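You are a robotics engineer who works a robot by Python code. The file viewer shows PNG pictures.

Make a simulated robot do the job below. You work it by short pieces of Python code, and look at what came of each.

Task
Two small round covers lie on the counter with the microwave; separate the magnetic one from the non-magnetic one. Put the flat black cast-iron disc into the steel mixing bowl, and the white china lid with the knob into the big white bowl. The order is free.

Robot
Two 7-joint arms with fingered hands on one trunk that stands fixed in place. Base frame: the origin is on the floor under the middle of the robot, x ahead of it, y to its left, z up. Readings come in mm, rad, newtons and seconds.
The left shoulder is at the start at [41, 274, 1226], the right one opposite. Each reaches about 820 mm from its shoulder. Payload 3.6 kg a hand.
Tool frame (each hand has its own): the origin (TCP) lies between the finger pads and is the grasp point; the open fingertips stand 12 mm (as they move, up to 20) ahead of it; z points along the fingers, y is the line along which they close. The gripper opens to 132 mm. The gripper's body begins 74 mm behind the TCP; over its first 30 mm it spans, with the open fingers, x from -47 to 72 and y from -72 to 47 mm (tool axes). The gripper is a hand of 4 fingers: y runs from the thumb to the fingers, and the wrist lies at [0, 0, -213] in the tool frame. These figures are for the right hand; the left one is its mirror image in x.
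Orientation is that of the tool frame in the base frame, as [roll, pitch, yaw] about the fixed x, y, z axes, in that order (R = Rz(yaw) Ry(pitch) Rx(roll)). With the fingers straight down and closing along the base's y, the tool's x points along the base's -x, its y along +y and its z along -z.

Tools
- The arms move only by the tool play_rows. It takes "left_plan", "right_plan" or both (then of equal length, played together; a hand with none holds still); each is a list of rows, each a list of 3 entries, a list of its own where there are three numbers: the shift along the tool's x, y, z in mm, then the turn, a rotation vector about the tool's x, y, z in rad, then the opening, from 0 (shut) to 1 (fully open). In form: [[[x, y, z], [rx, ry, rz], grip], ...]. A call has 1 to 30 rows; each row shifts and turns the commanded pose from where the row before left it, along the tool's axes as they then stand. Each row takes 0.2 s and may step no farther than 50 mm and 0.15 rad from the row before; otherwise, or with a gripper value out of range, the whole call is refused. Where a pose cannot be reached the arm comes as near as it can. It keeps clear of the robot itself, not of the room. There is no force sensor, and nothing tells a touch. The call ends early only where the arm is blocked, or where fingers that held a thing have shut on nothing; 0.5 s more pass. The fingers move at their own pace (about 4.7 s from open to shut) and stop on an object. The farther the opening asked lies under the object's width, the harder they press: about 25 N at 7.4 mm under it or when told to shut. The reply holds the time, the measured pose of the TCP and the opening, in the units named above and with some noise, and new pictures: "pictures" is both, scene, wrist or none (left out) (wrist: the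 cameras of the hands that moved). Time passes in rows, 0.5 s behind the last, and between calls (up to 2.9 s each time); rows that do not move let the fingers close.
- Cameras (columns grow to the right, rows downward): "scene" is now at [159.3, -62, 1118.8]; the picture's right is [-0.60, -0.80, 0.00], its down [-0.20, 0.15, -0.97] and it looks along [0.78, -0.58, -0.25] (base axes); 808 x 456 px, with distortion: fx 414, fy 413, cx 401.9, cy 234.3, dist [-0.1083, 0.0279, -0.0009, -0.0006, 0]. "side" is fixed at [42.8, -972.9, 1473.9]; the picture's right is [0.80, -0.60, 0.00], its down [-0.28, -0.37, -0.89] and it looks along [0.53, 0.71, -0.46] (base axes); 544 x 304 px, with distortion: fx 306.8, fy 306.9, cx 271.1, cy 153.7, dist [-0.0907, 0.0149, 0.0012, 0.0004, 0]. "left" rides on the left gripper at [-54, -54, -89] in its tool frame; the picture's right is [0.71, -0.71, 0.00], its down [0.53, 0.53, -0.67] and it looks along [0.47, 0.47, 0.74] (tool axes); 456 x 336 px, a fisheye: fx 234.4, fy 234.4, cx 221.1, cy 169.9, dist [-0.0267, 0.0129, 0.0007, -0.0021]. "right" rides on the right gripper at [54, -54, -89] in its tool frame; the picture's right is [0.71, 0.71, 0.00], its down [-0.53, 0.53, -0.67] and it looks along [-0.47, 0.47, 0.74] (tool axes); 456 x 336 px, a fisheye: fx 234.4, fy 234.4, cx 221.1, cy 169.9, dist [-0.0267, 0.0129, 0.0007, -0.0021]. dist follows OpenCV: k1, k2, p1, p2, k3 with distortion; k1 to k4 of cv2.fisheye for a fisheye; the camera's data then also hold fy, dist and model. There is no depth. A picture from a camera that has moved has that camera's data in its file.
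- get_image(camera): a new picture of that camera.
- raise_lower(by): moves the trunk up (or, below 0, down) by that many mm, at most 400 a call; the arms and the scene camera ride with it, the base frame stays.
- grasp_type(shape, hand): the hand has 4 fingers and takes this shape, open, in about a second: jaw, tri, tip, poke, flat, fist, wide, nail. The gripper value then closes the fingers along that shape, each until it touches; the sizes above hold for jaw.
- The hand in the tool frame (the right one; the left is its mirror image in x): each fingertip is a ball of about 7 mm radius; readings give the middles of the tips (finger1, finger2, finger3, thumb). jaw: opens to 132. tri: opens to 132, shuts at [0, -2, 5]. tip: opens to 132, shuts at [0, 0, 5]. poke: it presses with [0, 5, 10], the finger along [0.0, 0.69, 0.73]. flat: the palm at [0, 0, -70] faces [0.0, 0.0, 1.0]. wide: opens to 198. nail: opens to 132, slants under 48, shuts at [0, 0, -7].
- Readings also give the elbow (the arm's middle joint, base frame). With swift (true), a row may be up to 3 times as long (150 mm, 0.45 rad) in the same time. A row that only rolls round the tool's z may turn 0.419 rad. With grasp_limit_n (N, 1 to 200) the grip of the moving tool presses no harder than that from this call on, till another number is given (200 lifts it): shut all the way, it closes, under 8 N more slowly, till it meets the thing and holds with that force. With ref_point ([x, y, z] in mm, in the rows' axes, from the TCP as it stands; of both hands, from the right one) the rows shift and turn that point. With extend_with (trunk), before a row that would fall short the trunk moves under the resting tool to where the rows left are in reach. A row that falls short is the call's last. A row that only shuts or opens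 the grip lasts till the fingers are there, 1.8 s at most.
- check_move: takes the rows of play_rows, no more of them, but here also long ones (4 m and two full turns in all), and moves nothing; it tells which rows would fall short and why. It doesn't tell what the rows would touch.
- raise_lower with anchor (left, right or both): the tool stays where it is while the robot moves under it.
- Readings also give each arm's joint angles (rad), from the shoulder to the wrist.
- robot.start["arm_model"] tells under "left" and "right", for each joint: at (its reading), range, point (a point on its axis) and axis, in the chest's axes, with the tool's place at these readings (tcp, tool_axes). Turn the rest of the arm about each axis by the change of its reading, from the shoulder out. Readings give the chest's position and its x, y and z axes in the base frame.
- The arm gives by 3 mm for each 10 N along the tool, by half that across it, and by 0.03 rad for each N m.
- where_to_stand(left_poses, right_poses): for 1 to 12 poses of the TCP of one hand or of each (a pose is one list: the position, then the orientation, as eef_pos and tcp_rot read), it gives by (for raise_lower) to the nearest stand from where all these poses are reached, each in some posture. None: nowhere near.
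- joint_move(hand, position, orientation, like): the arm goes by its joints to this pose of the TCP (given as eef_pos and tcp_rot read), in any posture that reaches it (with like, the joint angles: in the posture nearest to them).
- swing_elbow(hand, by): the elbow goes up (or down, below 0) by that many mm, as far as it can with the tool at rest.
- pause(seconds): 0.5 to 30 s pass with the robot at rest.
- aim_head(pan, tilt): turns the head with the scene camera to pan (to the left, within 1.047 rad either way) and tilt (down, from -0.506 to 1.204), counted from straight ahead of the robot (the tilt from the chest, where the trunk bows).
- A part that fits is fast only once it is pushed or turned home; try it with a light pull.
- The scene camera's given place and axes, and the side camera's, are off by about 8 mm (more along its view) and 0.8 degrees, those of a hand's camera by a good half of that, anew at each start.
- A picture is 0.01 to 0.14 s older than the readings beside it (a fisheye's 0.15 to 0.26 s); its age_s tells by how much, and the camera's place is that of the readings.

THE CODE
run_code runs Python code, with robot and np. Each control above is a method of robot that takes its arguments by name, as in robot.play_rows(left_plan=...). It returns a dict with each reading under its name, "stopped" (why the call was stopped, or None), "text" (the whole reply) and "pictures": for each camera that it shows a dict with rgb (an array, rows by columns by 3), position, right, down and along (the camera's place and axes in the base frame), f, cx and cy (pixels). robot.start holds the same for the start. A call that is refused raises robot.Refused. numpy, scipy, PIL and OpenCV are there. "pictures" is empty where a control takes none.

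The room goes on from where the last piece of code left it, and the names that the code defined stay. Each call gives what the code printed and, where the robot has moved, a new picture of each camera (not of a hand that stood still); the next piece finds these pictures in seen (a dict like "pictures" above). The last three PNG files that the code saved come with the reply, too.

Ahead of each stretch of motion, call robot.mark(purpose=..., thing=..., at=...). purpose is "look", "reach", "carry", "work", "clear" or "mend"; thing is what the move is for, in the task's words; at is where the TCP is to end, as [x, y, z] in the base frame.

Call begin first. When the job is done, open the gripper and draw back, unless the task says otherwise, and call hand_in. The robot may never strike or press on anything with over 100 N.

Request:
begin()

```text
The code runs in /workdir/runs/start0.
t: 0.0
left_eef_pos: [350.4, -59.0, 1242.9]
left_tcp_rot: [-3.14, -0.001, 3.138]
left_finger_gap: 131.9
left_shape: jaw
left_fingertips: [[-73.3, -0.1, 4.7], [-0.8, 73.3, 4.5], [72.8, -0.1, 5.4], [-0.1, -72.7, 4.8]]
left_joint angles: [2.075, 0.349, -1.098, 1.325, -1.129, 1.822, -0.042]
left_elbow: [312.2, 216.2, 1374.0]
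right_eef_pos: [317.8, -421.1, 1255.5]
right_tcp_rot: [-3.141, 0.0, 3.139]
right_finger_gap: 132.0
right_shape: jaw
right_fingertips: [[71.5, -0.2, 4.9], [0.5, 72.1, 4.4], [-72.1, 0.0, 5.7], [-0.5, -72.6, 5.0]]
right_joint angles: [0.133, 2.414, 0.147, 1.792, -0.689, 1.609, 1.866]
right_elbow: [35.2, -485.6, 1436.4]
trunk travel left (down, up): [-473.0, 202.0]
chest position: [2.8, -0.9, 1195.5]
chest axes: [[0.9999, -0.0004, -0.0158], [0.0004, 1.0, 0.0001], [0.0158, -0.0001, 0.9999]]
head pan, tilt: [-0.641, 0.255]
at 0 s; pictures: scene, right, left, side
```

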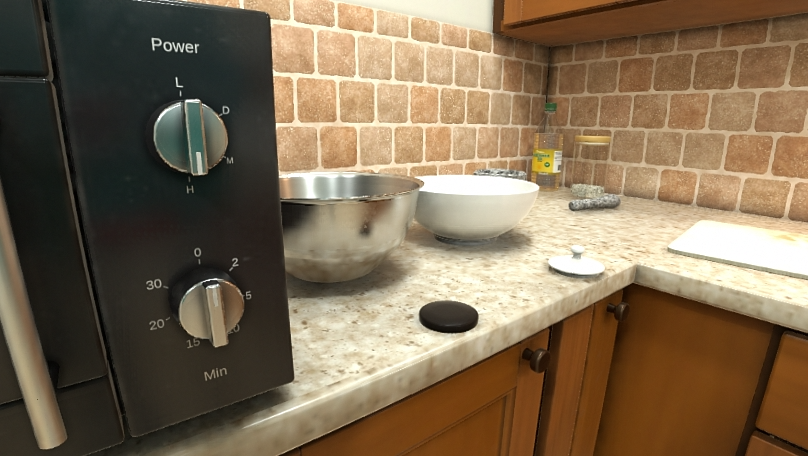

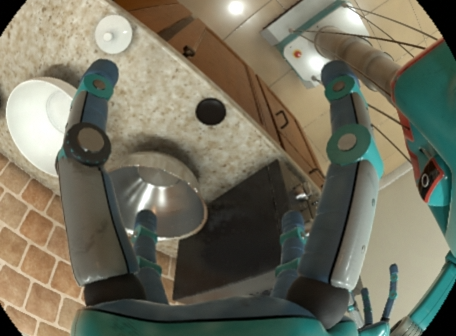

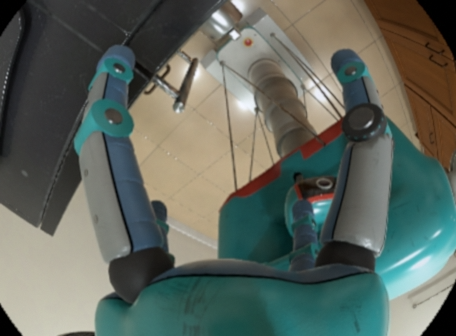

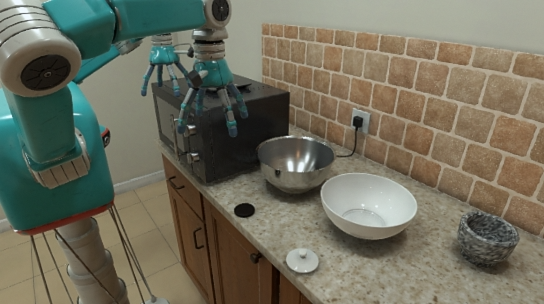

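```python
import cv2, json
from PIL import Image
S=robot.start
print(S.keys())
for k,v in S['pictures'].items():
    print(k,{a:(b if a!='rgb' else b.shape) for a,b in v.items()})
print(json.dumps(S['arm_model'],default=str))
def save(rgb,name,box=None,s=2):
    im=Image.fromarray(np.asarray(rgb,dtype=np.uint8))
    if box: im=im.crop(box)
    im=im.resize((int(im.width*s),int(im.height*s)),Image.BICUBIC); im.save(name)
P0=S['pictures']
save(P0['scene']['rgb'],'scene.png',s=2)
save(P0['side']['rgb'],'side.png',s=3)
save(P0['right']['rgb'],'right.png',s=3)
```

```text
dict_keys(['stopped', 'text', 't', 'left_eef_pos', 'left_tcp_rot', 'left_finger_gap', 'left_shape', 'left_fingertips', 'left_joint angles', 'left_elbow', 'right_eef_pos', 'right_tcp_rot', 'right_finger_gap', 'right_shape', 'right_fingertips', 'right_joint angles', 'right_elbow', 'trunk travel left (down, up)', 'chest position', 'chest axes', 'head pan, tilt', 'pictures', 'arm_model'])
scene {'position': array([ 159.3,  -62. , 1118.8]), 'right': array([-5.983e-01, -8.013e-01,  4.000e-04]), 'down': array([-0.2024,  0.1507, -0.9676]), 'along': array([ 0.7753, -0.579 , -0.2524]), 'f': 414.0, 'cx': 401.9, 'cy': 234.3, 'fy': 413.0, 'dist': array([-0.1083,  0.0279, -0.0009, -0.0006,  0.    ]), 'model': 'radial', 'age_s': 0.016, 'rgb': (456, 808, 3)}
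right {'position': array([ 261. , -474. , 1342.6]), 'right': array([-7.068e-01,  7.074e-01,  1.000e-04]), 'down': array([0.5269, 0.5264, 0.6673]), 'along': array([ 0.472 ,  0.4717, -0.7448]), 'f': 234.4, 'cx': 221.1, 'cy': 169.9, 'fy': 234.4, 'dist': array([-0.0267,  0.0129,  0.0007, -0.0021]), 'model': 'fisheye', 'age_s': 0.216, 'rgb': (336, 456, 3)}
left {'position': array([ 404.3, -112.2, 1333.2]), 'right': array([-7.088e-01, -7.054e-01, -2.000e-04]), 'down': array([-0.525 ,  0.5273,  0.6682]), 'along': array([-0.4712,  0.4736, -0.744 ]), 'f': 234.4, 'cx': 221.1, 'cy': 169.9, 'fy': 234.4, 'dist': array([-0.0267,  0.0129,  0.0007, -0.0021]), 'model': 'fisheye', 'age_s': 0.179, 'rgb': (336, 456, 3)}
side {'position': array([  42.8, -972.9, 1473.9]), 'right': array([ 0.7991, -0.6012,  0.    ]), 'down': array([-0.2755, -0.3661, -0.8889]), 'along': array([ 0.5344,  0.7103, -0.4582]), 'f': 306.8, 'cx': 271.1, 'cy': 153.7, 'fy': 306.9, 'dist': array([-0.0907,  0.0149,  0.0012,  0.0004,  0.    ]), 'model': 'radial', 'age_s': 0.028, 'rgb': (304, 544, 3)}
{"left": {"at": [2.07555, 0.34976, -1.09834, 1.32558, -1.1294, 1.82282, -0.04224], "range": [[-1.15192, 2.96706], [-0.40143, 2.56563], [-2.56563, 2.56563], [0.03491, 2.51327], [-2.86234, 2.86234], [-2.00713, 2.00713], [-3.00197, 3.00197]], "point": [[19.2, 214.6, 1.5], [36.8, 273.9, 30.0], [118.6, 265.0, 74.6], [304.1, 215.8, 182.7], [333.5, 130.8, 218.3], [340.6, -58.7, 267.2], [341.5, -58.7, 212.2]], "axis": [[0.0002, -0.9554, -0.2955], [-0.4841, -0.2586, 0.8359], [-0.8739, 0.0952, -0.4767], [0.451, -0.2072, -0.8681], [-0.0362, 0.9676, -0.2498], [0.999, 0.0418, 0.0168], [-0.0168, -0.0002, 0.9999]], "slides": [false, false, false, false, false, false, false], "tcp": [344.2, -58.6, 54.3], "tool_axes": [[-0.9999, 0.0005, -0.0168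], [0.0005, 1.0, 0.0002], [0.0168, 0.0002, -0.9999]]}, "right": {"at": [0.13317, 2.41414, 0.14643, 1.79298, -0.68975, 1.60832, 1.86646], "range": [[-1.15192, 2.96706], [-0.40143, 2.56563], [-2.56563, 2.56563], [0.03491, 2.51327], [-2.86234, 2.86234], [-2.00713, 2.00713], [-3.00197, 3.00197]], "point": [[19.2, -214.5, 1.5], [21.8, -282.5, 1.7], [15.4, -344.8, 71.2], [28.4, -486.1, 239.8], [120.7, -477.3, 267.2], [307.8, -420.4, 277.6], [308.6, -420.3, 222.6]], "axis": [[-0.0002, -0.9553, 0.2956], [-0.9911, -0.0392, -0.1274], [-0.0691, -0.6662, 0.7425], [-0.2574, 0.731, 0.632], [0.9554, 0.2907, 0.0529], [-0.2908, 0.9568, -0.0045], [0.016, 0.0002, -0.9999]], "slides": [false, false, false, false, false, false, false], "tcp": [311.2, -420.3, 64.7], "tool_axes": [[-0.9999, 0.0005, -0.016], [0.0005, 1.0, 0.0002], [0.016, 0.0002, -0.9999]]}}
at 0 s; pictures: scene.png, side.png, right.png
```

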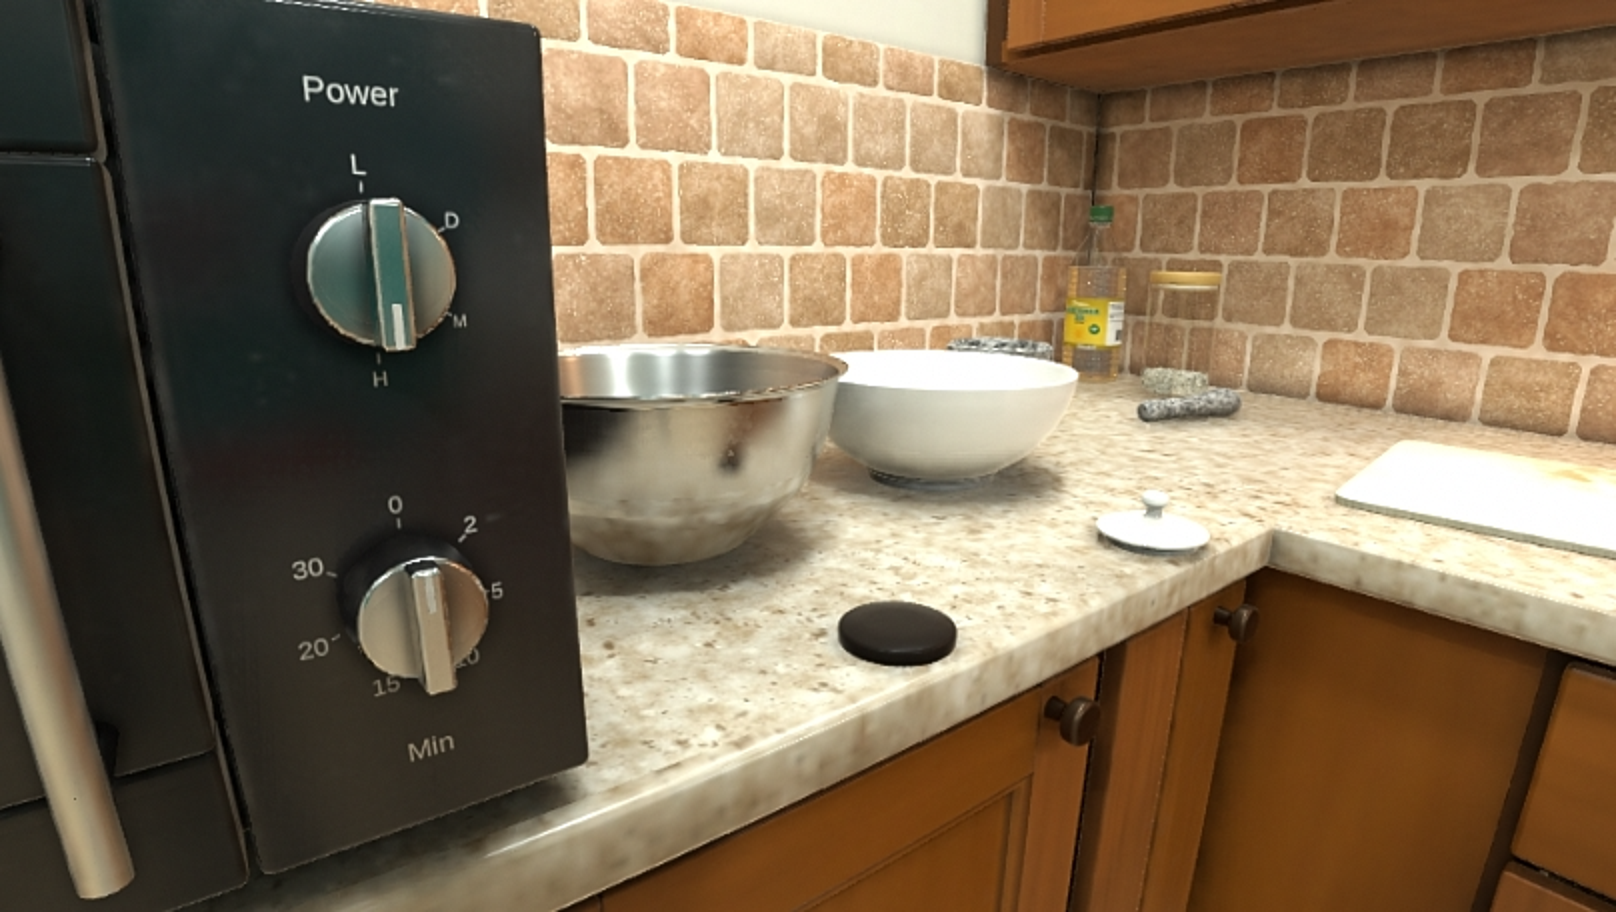

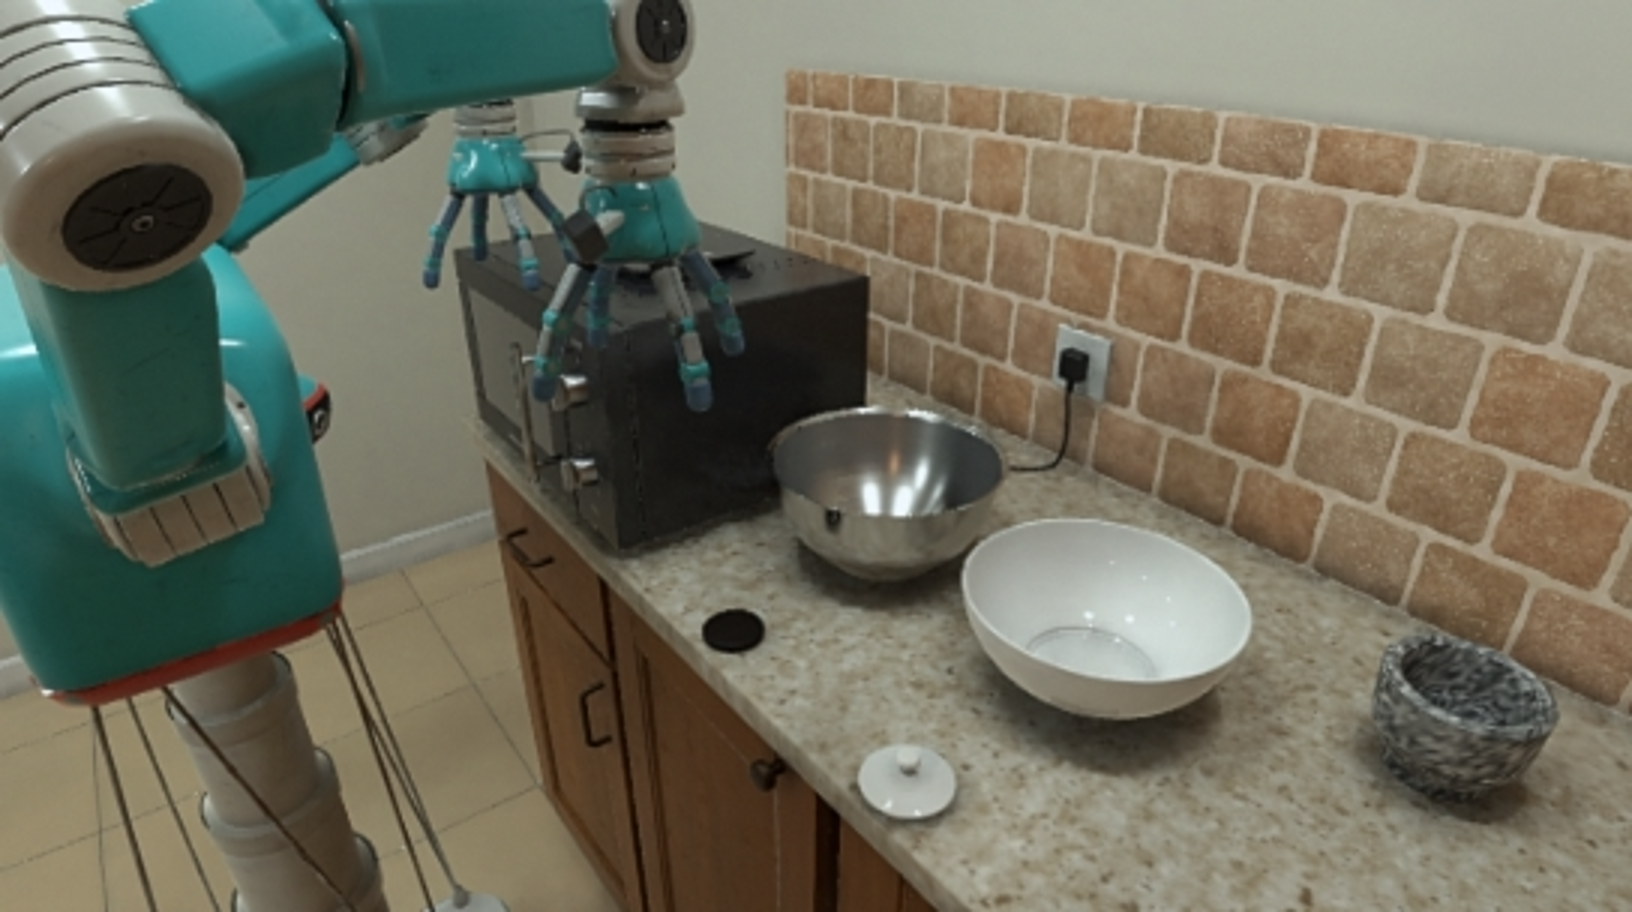

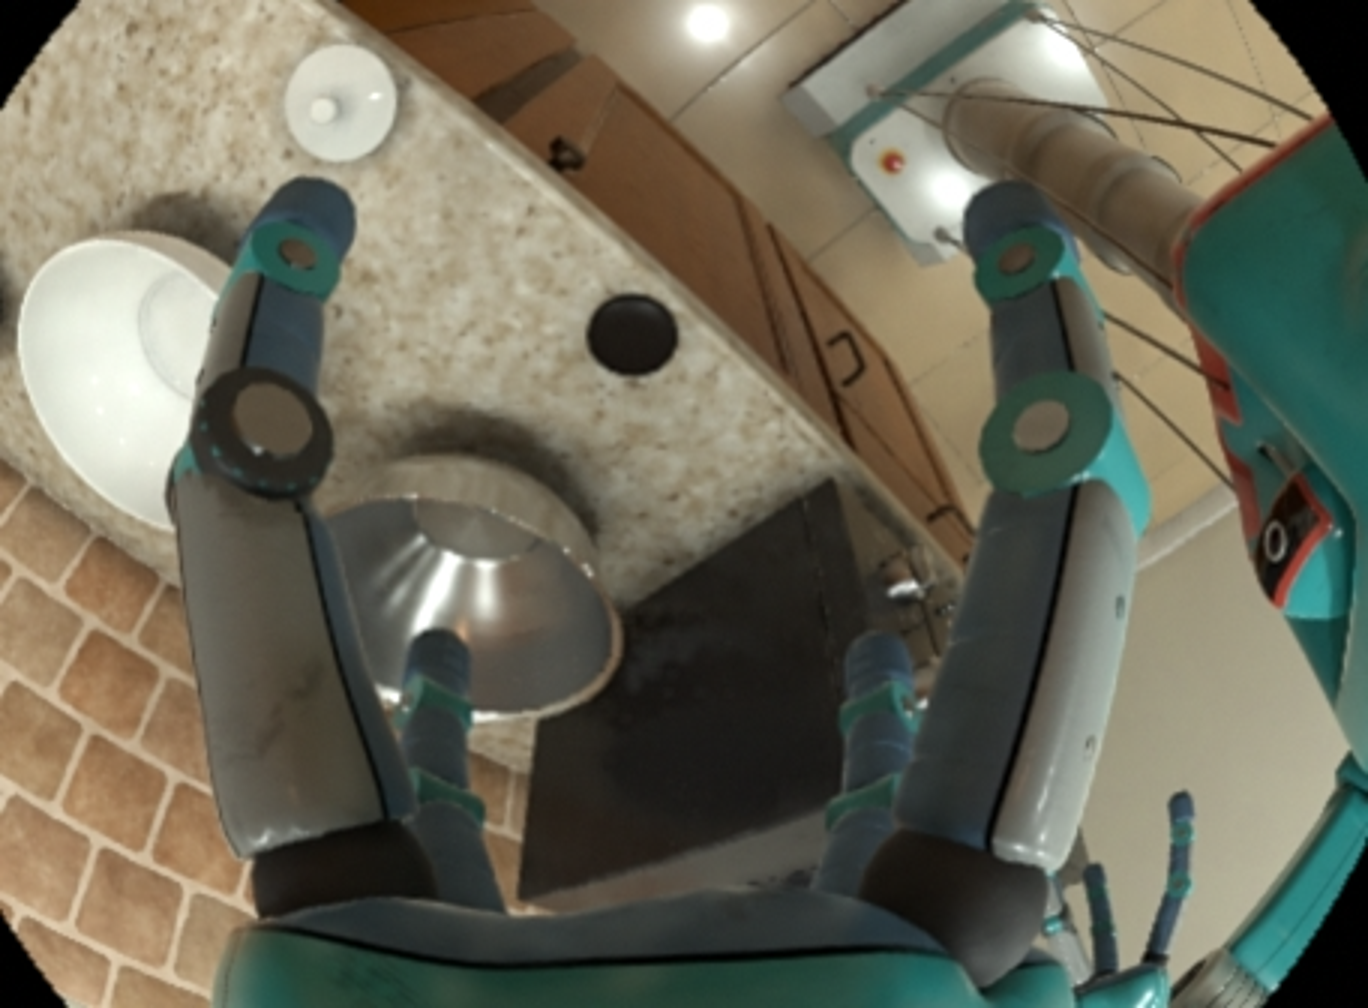

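```python
from scipy.spatial.transform import Rotation as Ro
from scipy.optimize import least_squares
np.set_printoptions(precision=2,suppress=True)
def KK(c): return np.array([[c['f'],0,c['cx']],[0,c.get('fy',c['f']),c['cy']],[0,0,1.]])
def RC(c): return np.array([c['right'],c['down'],c['along']]).T
def ray(c,uv):
    p=np.array(uv,float).reshape(-1,1,2)
    if c['model']=='fisheye': n=cv2.fisheye.undistortPoints(p,KK(c),np.array(c['dist'],float))
    else: n=cv2.undistortPointsIter(p,KK(c),np.array(c['dist'],float),None,None,(3,100,1e-9))
    n=n.reshape(-1,2); d=np.c_[n,np.ones(len(n))]@RC(c).T
    return np.squeeze(d/np.linalg.norm(d,axis=1)[:,None])
def proj(c,X):
    q=(np.atleast_2d(X)-c['position'])@RC(c)
    if c['model']=='fisheye':
        r=np.hypot(q[:,0],q[:,1]); th=np.arctan2(r,q[:,2]); k=c['dist']
        td=th*(1+k[0]*th**2+k[1]*th**4+k[2]*th**6+k[3]*th**8)
        return np.squeeze(np.c_[c['f']*td*q[:,0]/r+c['cx'],c['fy']*td*q[:,1]/r+c['cy']])
    return np.squeeze(cv2.projectPoints(q.astype(float),np.zeros(3),np.zeros(3),KK(c),np.array(c['dist'],float))[0])
def tri(obs):
    A=np.zeros((3,3));b=np.zeros(3);L=[]
    for c,uv in obs:
        d=ray(c,uv);M=np.eye(3)-np.outer(d,d);A+=M;b+=M@c['position'];L.append((M,c['position']))
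    X=np.linalg.solve(A,b); return X,[round(float(np.linalg.norm(M@(X-p))),1) for M,p in L]
def onz(c,uv,z):
    d=np.atleast_2d(ray(c,uv)); t=(z-c['position'][2])/d[:,2]; return np.squeeze(c['position']+d*t[:,None])
def e(u,v,s): return ((u+.5)/s-.5,(v+.5)/s-.5)
sc,sd,rt=P0['scene'],P0['side'],P0['right']
print('disc top',tri([(sc,e(898,626,2)),(sd,e(733,628,3)),(rt,e(632,336,3))]))
print('knob',tri([(sc,e(1154,498,2)),(sd,e(909,756,3)),(rt,e(323,110,3))]))
print('lid',tri([(sc,e(1153,530,2)),(sd,e(907,782,3)),(rt,e(341,102,3))]))
print('mw corner bottom',tri([(sc,e(587,762,2)),(sd,e(618,548,3)),(rt,e(833,478,3))]))
print('mw corner top back',tri([(sd,e(869,277,3)),(rt,e(519,900,3))]))
save(sc['rgb'],'a.png',(400,220,640,350),6)
save(sd['rgb'],'b.png',(210,180,350,290),10)
save(rt['rgb'],'c.png',(80,0,250,140),8)
```

```text
disc top (array([ 430.17, -335.2 ,  923.37]), [15.8, 16.9, 1.2])
knob (array([ 435.14, -585.35,  945.17]), [17.4, 14.6, 3.2])
lid (array([ 433.71, -586.54,  920.53]), [18.2, 16.1, 3.6])
mw corner bottom (array([ 398.11, -152.59,  936.48]), [12.7, 18.1, 5.8])
mw corner top back (array([ 728.91, -167.9 , 1181.29]), [6.9, 6.9])
at 0 s; pictures: a.png, b.png, c.png
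```

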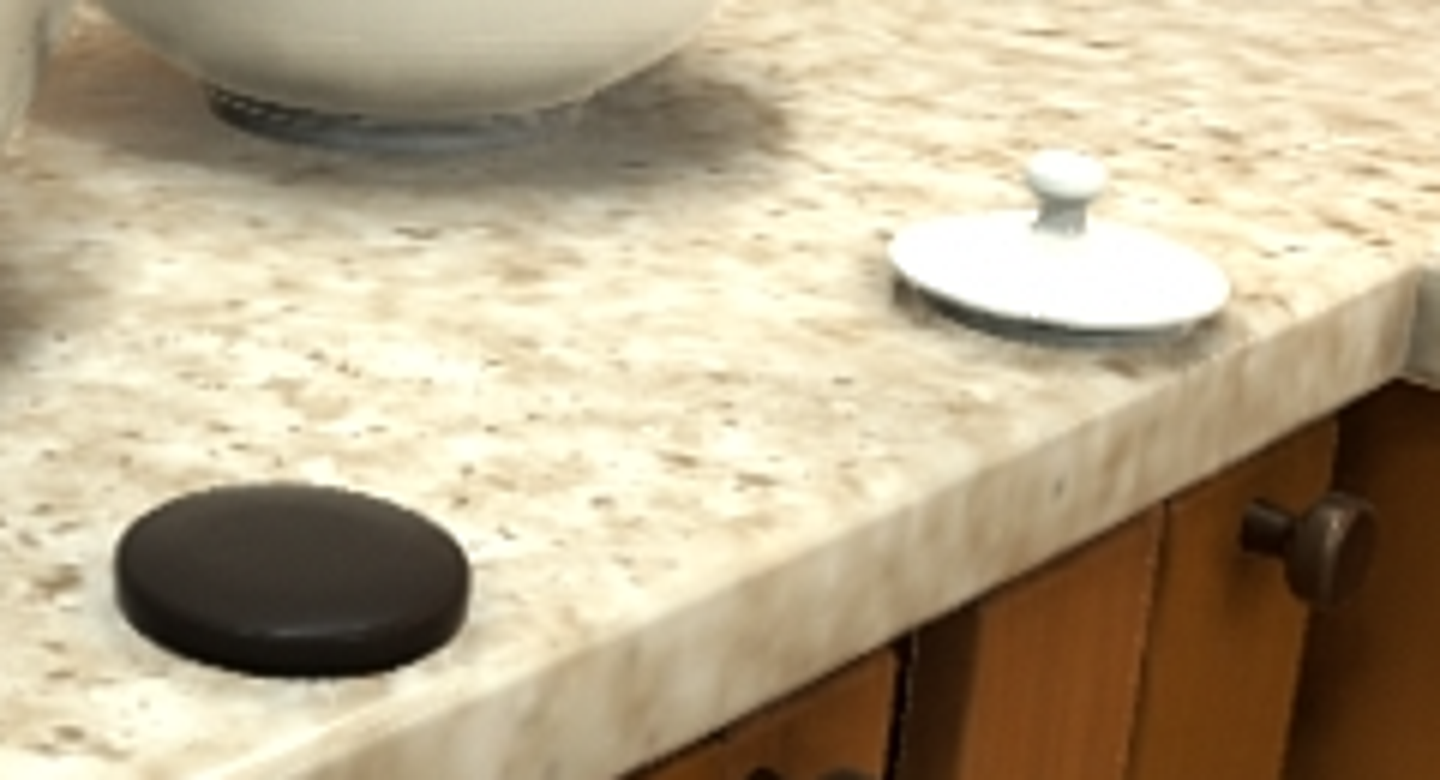

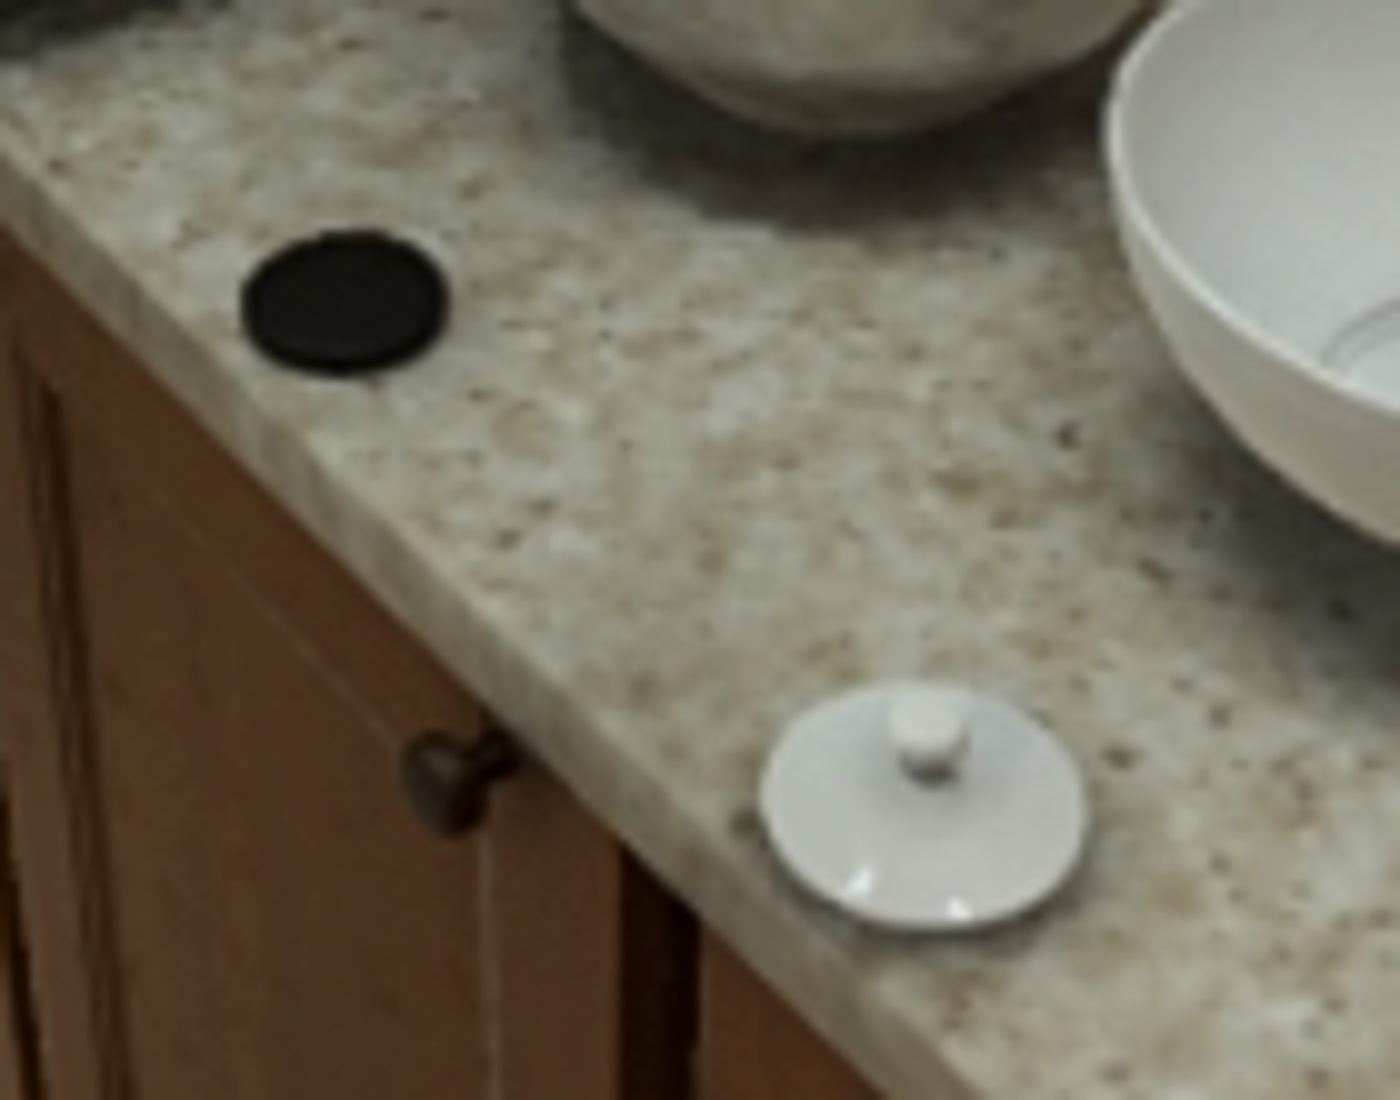

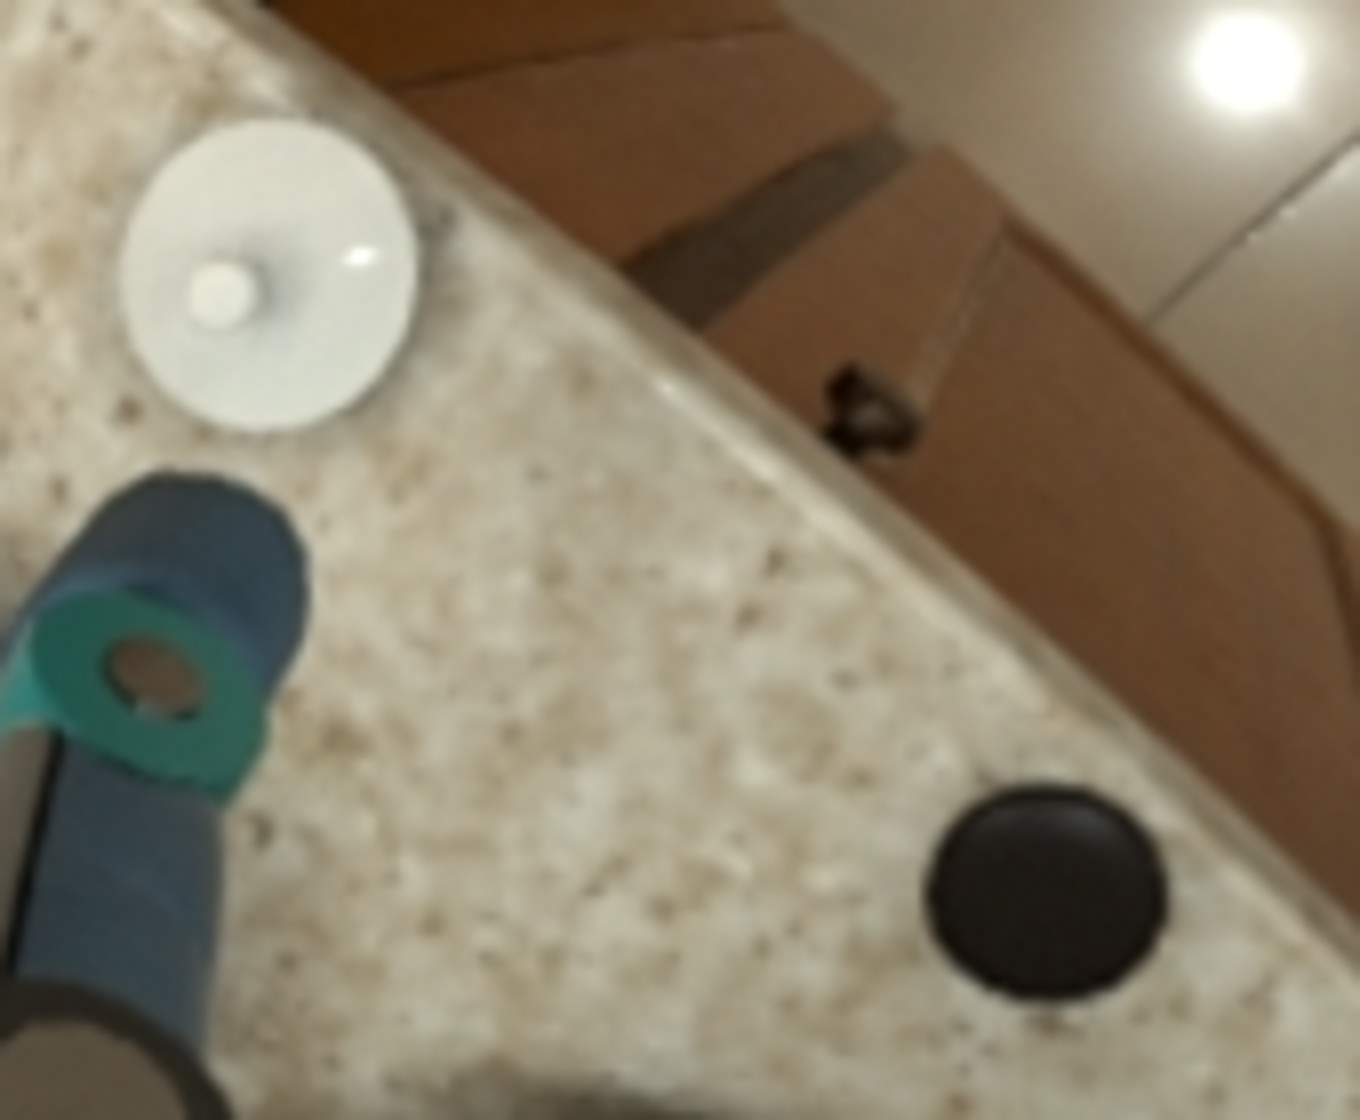

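```python
def avg(cam,n=6):
    L=[robot.get_image(camera=cam) for _ in range(n)]
    c=dict(L[-1]['pictures'][cam]); c['rgb']=np.mean([l['pictures'][cam]['rgb'].astype(float) for l in L],0).round().astype(np.uint8)
    for k in ('position','right','down','along'): c[k]=np.mean([l['pictures'][cam][k] for l in L],0)
    return c,L[-1]
sc,r_=avg('scene');sd,_=avg('side');rt,_=avg('right')
print(r_['text']); print(rt['position'],sc['position'])
def Rm(rpy): return Ro.from_euler('xyz',rpy).as_matrix()
def tips(r,h): return np.array(r[h+'_eef_pos'])+np.array(r[h+'_fingertips'])@Rm(r[h+'_tcp_rot']).T
def over(c,pts,name,box=None,s=3,col=(255,0,0),rad=2):
    im=Image.fromarray(c['rgb']); box=box or (0,0,im.width,im.height)
    im=im.crop(box); im=np.array(im.resize((im.width*s,im.height*s),Image.BICUBIC))
    for u,v in np.atleast_2d(proj(c,pts)):
        if abs(u)<5e3 and abs(v)<5e3: cv2.circle(im,(int(round((u-box[0]+.5)*s-.5)),int(round((v-box[1]+.5)*s-.5))),rad,col,-1)
    Image.fromarray(im).save(name)
over(sd,np.r_[tips(S,'right'),tips(S,'left')],'a.png',(125,40,265,150),10,rad=4)
def ballring(c,X,r=7):
    d=X-c['position'];d/=np.linalg.norm(d);a=np.cross(d,[0,0,1.]);a/=np.linalg.norm(a);b=np.cross(d,a)
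    t=np.linspace(0,2*np.pi,24)[:,None]; return X+r*(a*np.cos(t)+b*np.sin(t))
over(rt,np.vstack([ballring(rt,X) for X in tips(S,'right')]),'b.png',None,3)
def ortho(c,z,x0=350,x1=800,y0=-800,y1=-130,res=1.0):
    xs=np.arange(x1,x0,-res);ys=np.arange(y1,y0,-res)
    Y,X=np.meshgrid(ys,xs);uv=proj(c,np.c_[X.ravel(),Y.ravel(),np.full(X.size,z)]).astype(np.float32)
    return cv2.remap(c['rgb'],uv[:,0].reshape(X.shape),uv[:,1].reshape(X.shape),cv2.INTER_CUBIC)
Image.fromarray(np.vstack([ortho(c,915) for c in (sc,sd,rt)])).save('c.png')
```

```text
taken
[ 261.  -474.  1342.6] [ 159.3  -62.  1118.8]
at 0 s; pictures: a.png, b.png, c.png
```

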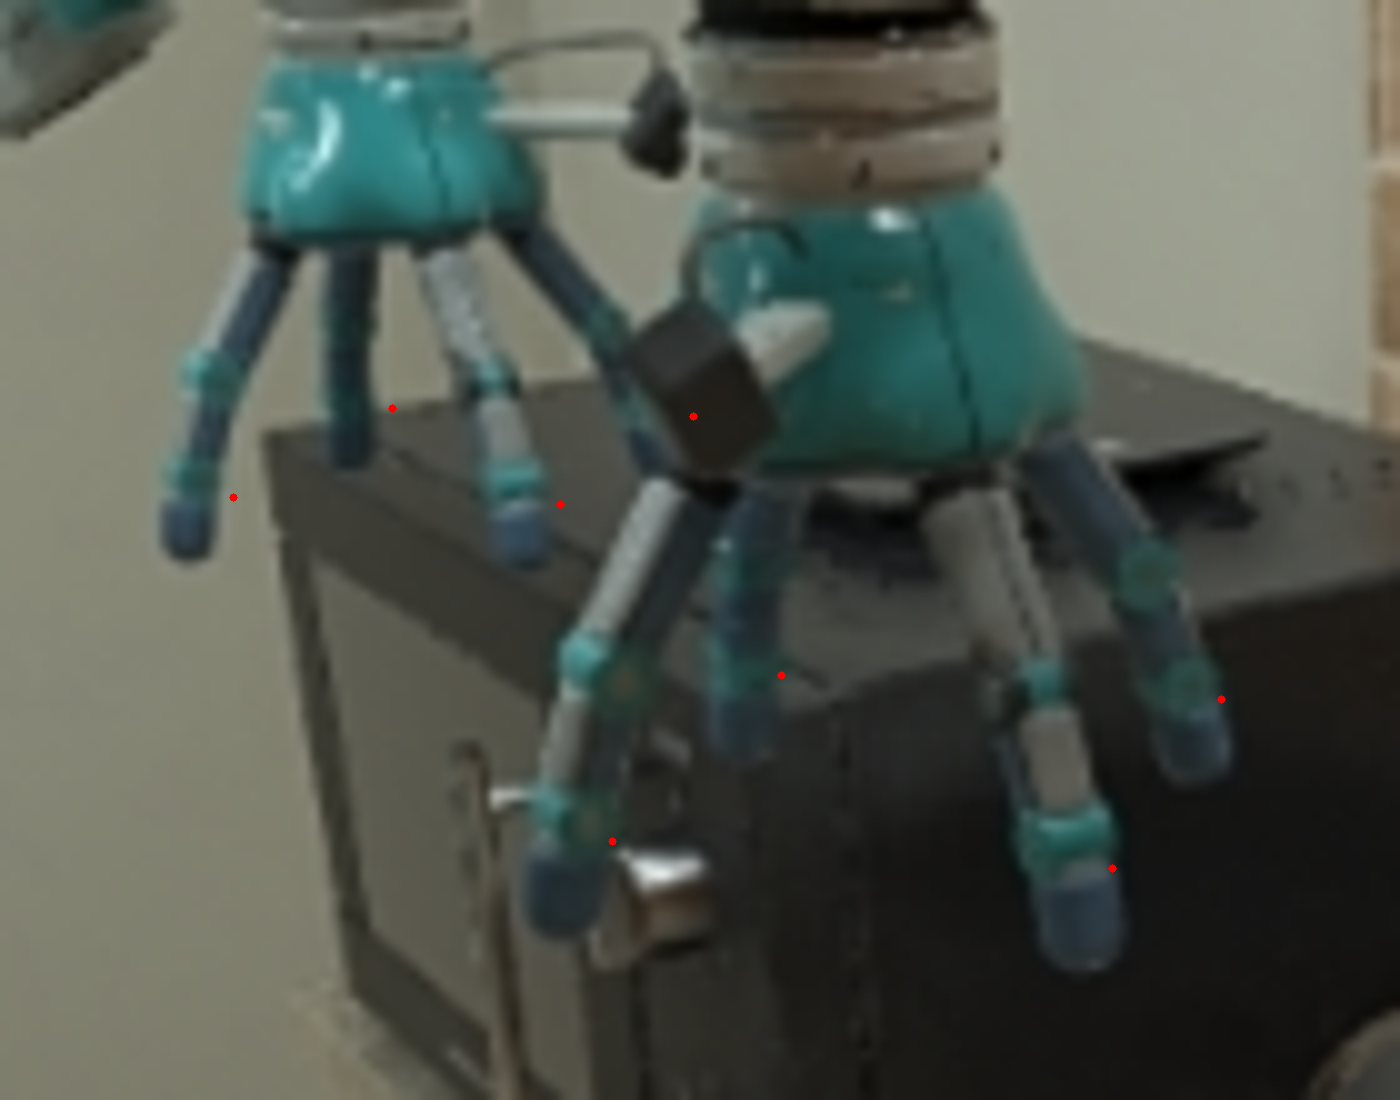

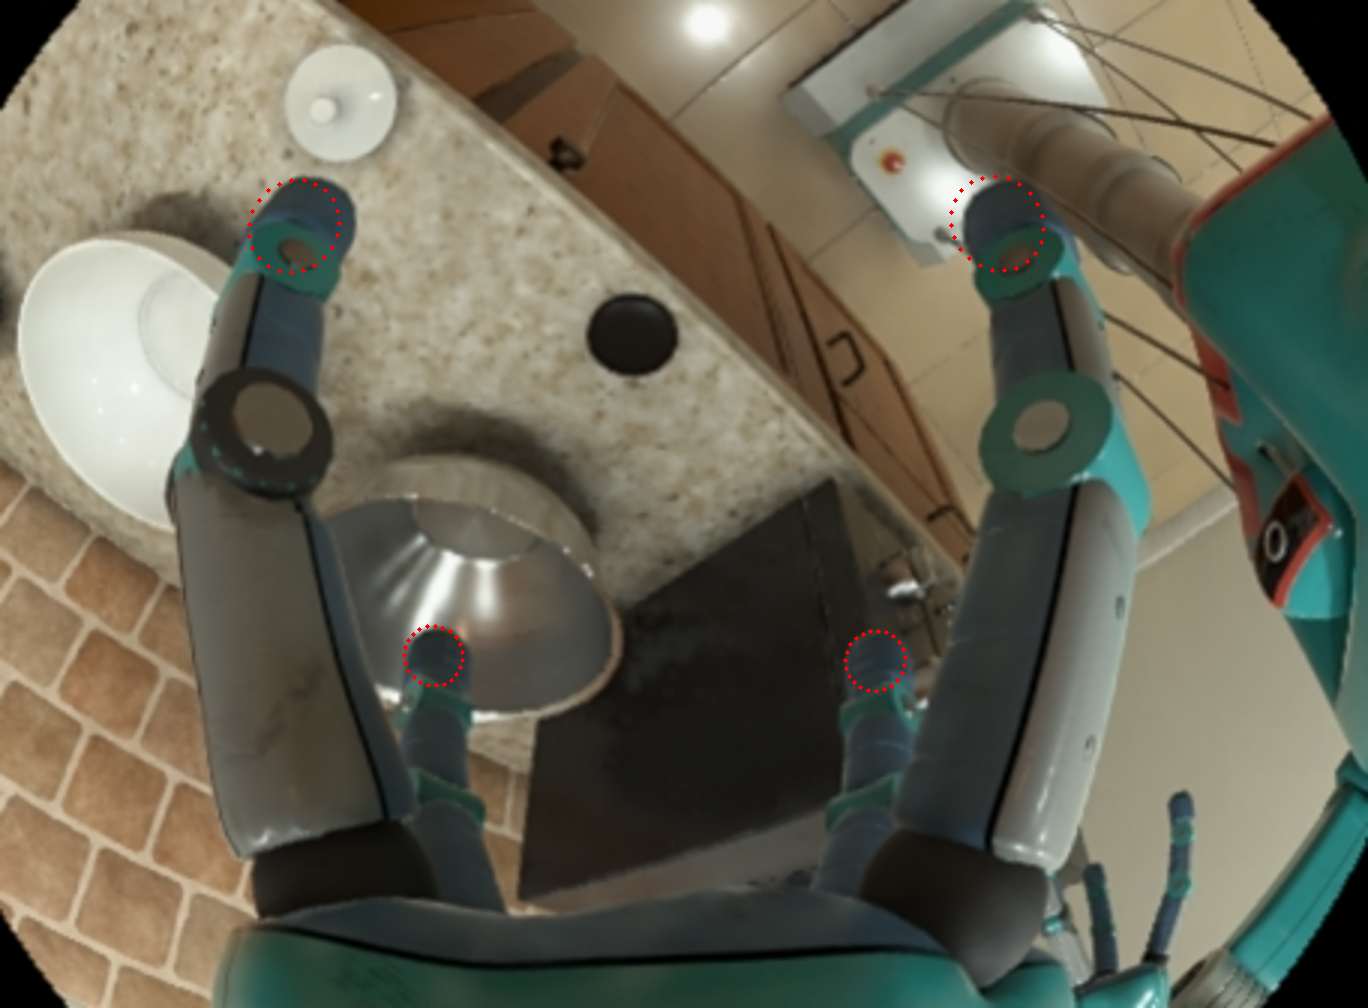

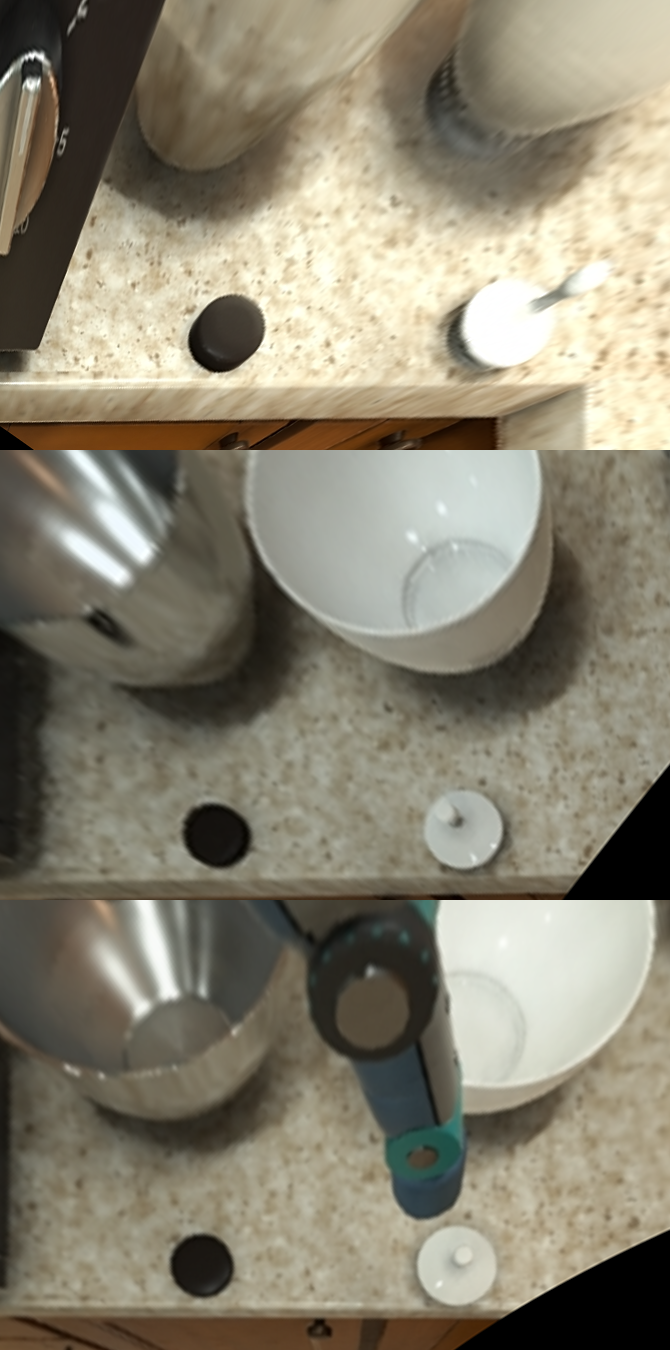

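```python
def adj(c,p):
    c=dict(c);R=RC(c);c['position']=c['position']+R@np.array(p[:3]);R=R@Ro.from_rotvec(p[3:6]).as_matrix()
    c['right'],c['down'],c['along']=R.T;return c
def hp(im,s1=1.5,s2=7):
    g=np.log(im.astype(np.float32)[...,2]+10);return cv2.GaussianBlur(g,(0,0),s1)-cv2.GaussianBlur(g,(0,0),s2)
def match(ca,cb,z,excl,W=20,Sr=25,step=20,off=(0,0),thr=.6,x0=350,x1=800,y0=-800,y1=-130,xr=(412,600),yr=(-740,-190)):
    A=hp(ortho(ca,z,x0,x1,y0,y1));B=hp(ortho(cb,z,x0+off[0],x1+off[0],y0+off[1],y1+off[1]));out=[]
    for x in np.arange(*xr,step):
        for y in np.arange(*yr,step):
            if any(np.hypot(x-a,y-b)<r+W for a,b,r in excl): continue
            i,j=int(x1-x),int(y1-y)
            if i-W-Sr<0 or j-W-Sr<0: continue
            T=A[i-W:i+W+1,j-W:j+W+1];I=B[i-W-Sr:i+W+Sr+1,j-W-Sr:j+W+Sr+1]
            if I.shape!=(2*(W+Sr)+1,)*2 or np.abs(T).max()>.45: continue
            m=cv2.matchTemplate(I,T,cv2.TM_CCOEFF_NORMED);a,b=np.unravel_index(m.argmax(),m.shape)
            if m[a,b]<thr or a in(0,2*Sr) or b in (0,2*Sr): continue
            f=lambda l,c,r:(l-r)/(2*(l-2*c+r))
            da=a-Sr+f(m[a-1,b],m[a,b],m[a+1,b]);db=b-Sr+f(m[a,b-1],m[a,b],m[a,b+1])
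            out.append((proj(ca,[x,y,z]),proj(cb,[x+off[0]-da,y+off[1]-db,z]),(x,y,off[0]-da,off[1]-db,m[a,b])))
    return out
ex=[(434,-332,38),(434,-587,48)]
m1=match(rt,sd,915,ex,off=(-17,-10),Sr=14);m2=match(rt,sc,915,ex,off=(28,-25),Sr=18,thr=.5)
print(np.array([m[2] for m in m1]));print(np.array([m[2] for m in m2]))
```

```text
[ 572.   -380.    -21.77  -17.02    0.79]
 [ 572.   -360.    -22.3   -17.48    0.74]
 [ 572.   -340.    -19.17  -15.57    0.67]
 [ 572.   -260.    -21.91  -17.09    0.71]
 [ 572.   -240.    -24.25  -17.97    0.83]
 [ 572.   -220.    -25.6   -19.27    0.84]
 [ 572.   -200.    -25.65  -19.3     0.85]
 [ 592.   -740.    -14.78  -12.86    0.96]
 [ 592.   -720.    -15.34  -13.08    0.96]
 [ 592.   -700.    -16.58  -14.03    0.81]
 [ 592.   -480.    -21.23  -14.82    0.79]
 [ 592.   -460.    -20.61  -15.15    0.95]
 [ 592.   -440.    -21.04  -15.34    0.93]
 [ 592.   -420.    -21.72  -16.38    0.86]
 [ 592.   -400.    -21.72  -16.      0.71]
 [ 592.   -360.    -18.69  -13.67    0.65]
 [ 592.   -340.    -19.    -14.59    0.71]
 [ 592.   -320.    -15.92  -22.38    0.66]
 [ 592.   -280.    -17.54  -13.84    0.81]
 [ 592.   -260.    -20.23   -3.61    0.69]
 [ 592.   -240.    -24.93  -18.08    0.72]
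 [ 592.   -220.    -27.18  -18.99    0.66]]
[[ 412.   -520.     26.93  -23.75    0.76]
 [ 412.   -500.     27.3   -21.67    0.74]
 [ 412.   -480.     26.09  -19.17    0.72]
 [ 412.   -460.     26.09  -20.58    0.72]
 [ 412.   -440.     26.31  -20.11    0.73]
 [ 412.   -420.     26.79  -19.8     0.75]
 [ 412.   -400.     25.73  -19.17    0.73]
 [ 412.   -260.     23.73  -14.75    0.89]
 [ 412.   -240.     23.2   -13.2     0.88]
 [ 412.   -220.     23.09  -12.5     0.89]
 [ 412.   -200.     22.82  -11.99    0.87]
 [ 432.   -500.     30.08  -22.36    0.92]
 [ 432.   -480.     29.97  -21.69    0.92]
 [ 432.   -460.     28.98  -20.56    0.93]
 [ 432.   -440.     28.65  -20.32    0.96]
 [ 432.   -420.     28.42  -19.79    0.95]
 [ 432.   -400.     28.39  -19.8     0.82]
 [ 432.   -260.     25.76  -13.95    0.93]
 [ 432.   -240.     25.48  -13.05    0.9 ]
 [ 432.   -220.     24.9   -12.34    0.93]
 [ 432.   -200.     24.55  -11.74    0.9 ]
 [ 452.   -680.     34.66  -30.02    0.76]
 [ 452.   -520.     31.7   -23.06    0.79]
 [ 452.   -500.     30.75  -22.14    0.95]
 [ 452.   -480.     30.56  -21.56    0.93]
 [ 452.   -460.     30.06  -20.88    0.93]
 [ 452.   -440.     29.8   -20.08    0.94]
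 [ 452.   -420.     29.35  -19.55    0.93]
 [ 452.   -400.     29.07  -19.96    0.8 ]
 [ 452.   -260.     26.63  -13.3     0.92]
 [ 452.   -240.     26.35  -12.65    0.92]
 [ 452.   -220.     25.81  -11.96    0.94]
 [ 452.   -200.     25.03  -11.83    0.84]
 [ 472.   -720.     35.15  -30.88    0.78]
 [ 472.   -700.     34.88  -30.37    0.63]
 [ 472.   -500.     31.7   -21.79    0.93]
 [ 472.   -480.     31.43  -21.05    0.93]
 [ 472.   -460.     31.08  -20.36    0.93]
 [ 472.   -440.     31.11  -19.58    0.94]
 [ 472.   -420.     30.67  -18.92    0.94]
 [ 472.   -400.     30.8   -18.43    0.88]
 [ 472.   -380.     29.79  -33.89    0.53]
 [ 472.   -280.     27.58  -14.26    0.86]
 [ 472.   -260.     27.82  -12.5     0.91]
 [ 472.   -240.     27.96  -12.18    0.92]
 [ 472.   -220.     27.03  -11.65    0.92]
 [ 492.   -740.     36.27  -31.27    0.91]
 [ 492.   -720.     36.2   -30.87    0.83]
 [ 492.   -700.     36.    -30.26    0.73]
 [ 492.   -680.     35.8   -28.76    0.5 ]
 [ 492.   -640.     37.89  -26.72    0.51]
 [ 492.   -520.     34.04  -22.72    0.52]
 [ 492.   -500.     33.07  -22.18    0.81]
 [ 492.   -480.     32.37  -21.15    0.95]
 [ 492.   -460.     31.97  -20.52    0.94]
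 [ 492.   -440.     31.81  -19.3     0.94]
 [ 492.   -420.     31.98  -18.69    0.95]
 [ 492.   -400.     31.47  -18.13    0.94]
 [ 492.   -380.     31.26  -17.54    0.79]
 [ 492.   -360.     33.21  -16.67    0.57]
 [ 492.   -340.     33.4   -16.89    0.71]
 [ 492.   -320.     31.31  -14.01    0.78]
 [ 492.   -300.     29.1   -14.6     0.94]
 [ 492.   -280.     29.04  -13.59    0.91]
 [ 492.   -260.     28.71  -13.      0.91]
 [ 492.   -240.     28.25  -12.03    0.93]
 [ 492.   -220.     28.1   -10.92    0.89]
 [ 512.   -740.     38.2   -30.75    0.88]
 [ 512.   -720.     37.45  -30.66    0.84]
 [ 512.   -700.     37.13  -29.95    0.9 ]
 [ 512.   -680.     37.16  -29.08    0.84]
 [ 512.   -660.     37.11  -28.23    0.81]
 [ 512.   -640.     36.22  -26.84    0.9 ]
 [ 512.   -620.     36.16  -26.29    0.89]
 [ 512.   -500.     34.22  -21.68    0.79]
 [ 512.   -480.     33.97  -21.14    0.98]
 [ 512.   -460.     33.64  -20.24    0.95]
 [ 512.   -440.     33.13  -19.1     0.95]
 [ 512.   -420.     32.73  -18.6     0.95]
 [ 512.   -400.     32.26  -18.03    0.95]
 [ 512.   -380.     31.2   -17.16    0.95]
 [ 512.   -360.     31.01  -16.58    0.93]
 [ 512.   -340.     31.14  -15.74    0.93]
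 [ 512.   -320.     30.06  -14.32    0.93]
 [ 512.   -300.     30.05  -14.06    0.94]
 [ 512.   -280.     30.6   -12.87    0.88]
 [ 512.   -260.     29.94  -12.45    0.89]
 [ 512.   -240.     29.39  -12.      0.91]
 [ 512.   -220.     28.79  -10.93    0.81]
 [ 532.   -740.     38.72  -30.73    0.92]
 [ 532.   -720.     38.53  -30.22    0.9 ]
 [ 532.   -700.     38.48  -29.64    0.91]
 [ 532.   -680.     38.56  -29.24    0.88]
 [ 532.   -660.     38.5   -28.      0.92]
 [ 532.   -640.     37.18  -27.09    0.93]
 [ 532.   -620.     36.74  -26.49    0.88]
 [ 532.   -520.     33.92  -20.41    0.51]
 [ 532.   -500.     34.68  -21.55    0.78]
 [ 532.   -480.     34.64  -20.94    0.96]
 [ 532.   -460.     34.57  -20.      0.95]
 [ 532.   -440.     34.27  -19.09    0.94]
 [ 532.   -420.     33.84  -18.43    0.93]
 [ 532.   -400.     33.24  -17.8     0.92]
 [ 532.   -380.     32.85  -16.71    0.91]
 [ 532.   -360.     32.26  -16.27    0.86]
 [ 532.   -340.     32.14  -14.59    0.84]
 [ 532.   -320.     32.06  -13.78    0.91]
 [ 532.   -300.     31.24  -12.93    0.88]
 [ 532.   -280.     30.91  -12.43    0.87]
 [ 532.   -260.     30.54  -11.97    0.91]
 [ 532.   -240.     30.19  -11.63    0.9 ]
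 [ 532.   -220.     29.6   -11.09    0.51]
 [ 552.   -740.     40.19  -30.86    0.91]
 [ 552.   -720.     40.32  -30.57    0.93]
 [ 552.   -700.     39.85  -29.73    0.93]
 [ 552.   -680.     40.21  -28.62    0.96]
 [ 552.   -660.     39.28  -28.09    0.93]
 [ 552.   -640.     38.48  -27.79    0.9 ]
 [ 552.   -620.     37.95  -26.28    0.78]
 [ 552.   -500.     36.41  -21.95    0.69]
 [ 552.   -480.     35.58  -20.65    0.92]
 [ 552.   -460.     35.5   -19.75    0.94]
 [ 552.   -440.     34.95  -19.1     0.95]
 [ 552.   -420.     34.39  -18.12    0.92]
 [ 552.   -400.     34.35  -17.26    0.85]
 [ 552.   -380.     33.49  -16.76    0.81]
 [ 552.   -360.     33.19  -16.05    0.84]
 [ 552.   -340.     33.02  -14.04    0.87]
 [ 552.   -320.     32.3   -13.56    0.88]
 [ 552.   -300.     31.19  -12.72    0.78]
 [ 552.   -280.     30.65  -11.72    0.74]
 [ 552.   -260.     31.1   -11.06    0.85]
 [ 552.   -240.     30.98  -11.69    0.88]
 [ 572.   -740.     41.13  -31.16    0.92]
 [ 572.   -720.     41.51  -31.23    0.89]
 [ 572.   -700.     41.21  -30.37    0.87]
 [ 572.   -680.     41.26  -29.64    0.94]
 [ 572.   -660.     41.26  -29.51    0.79]
 [ 572.   -540.     23.41  -20.97    0.51]
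 [ 572.   -500.     37.    -21.58    0.64]
 [ 572.   -480.     36.93  -20.68    0.86]
 [ 572.   -460.     37.    -19.67    0.92]
 [ 572.   -440.     35.82  -18.95    0.95]
 [ 572.   -420.     35.66  -17.66    0.94]
 [ 572.   -400.     35.38  -16.97    0.88]
 [ 572.   -380.     34.61  -16.78    0.77]
 [ 572.   -360.     34.65  -15.99    0.67]
 [ 572.   -260.     27.97  -11.99    0.58]
 [ 572.   -240.     22.    -21.92    0.68]
 [ 572.   -220.     16.24  -30.4     0.52]
 [ 592.   -740.     43.52  -32.16    0.88]
 [ 592.   -720.     43.93  -31.68    0.79]
 [ 592.   -700.     42.96  -30.65    0.82]
 [ 592.   -680.     42.59  -31.45    0.67]
 [ 592.   -500.     38.6   -20.89    0.6 ]
 [ 592.   -480.     38.31  -20.63    0.74]
 [ 592.   -460.     38.18  -19.54    0.88]
 [ 592.   -440.     38.12  -18.91    0.9 ]
 [ 592.   -420.     37.14  -18.18    0.88]
 [ 592.   -400.     36.17  -17.39    0.89]
 [ 592.   -380.     36.06  -15.49    0.55]
 [ 592.   -360.     44.18  -12.08    0.61]
 [ 592.   -340.     44.83  -12.4     0.66]
 [ 592.   -280.     17.25  -11.54    0.51]]
at 0 s; pictures: none, as the robot has not moved
```

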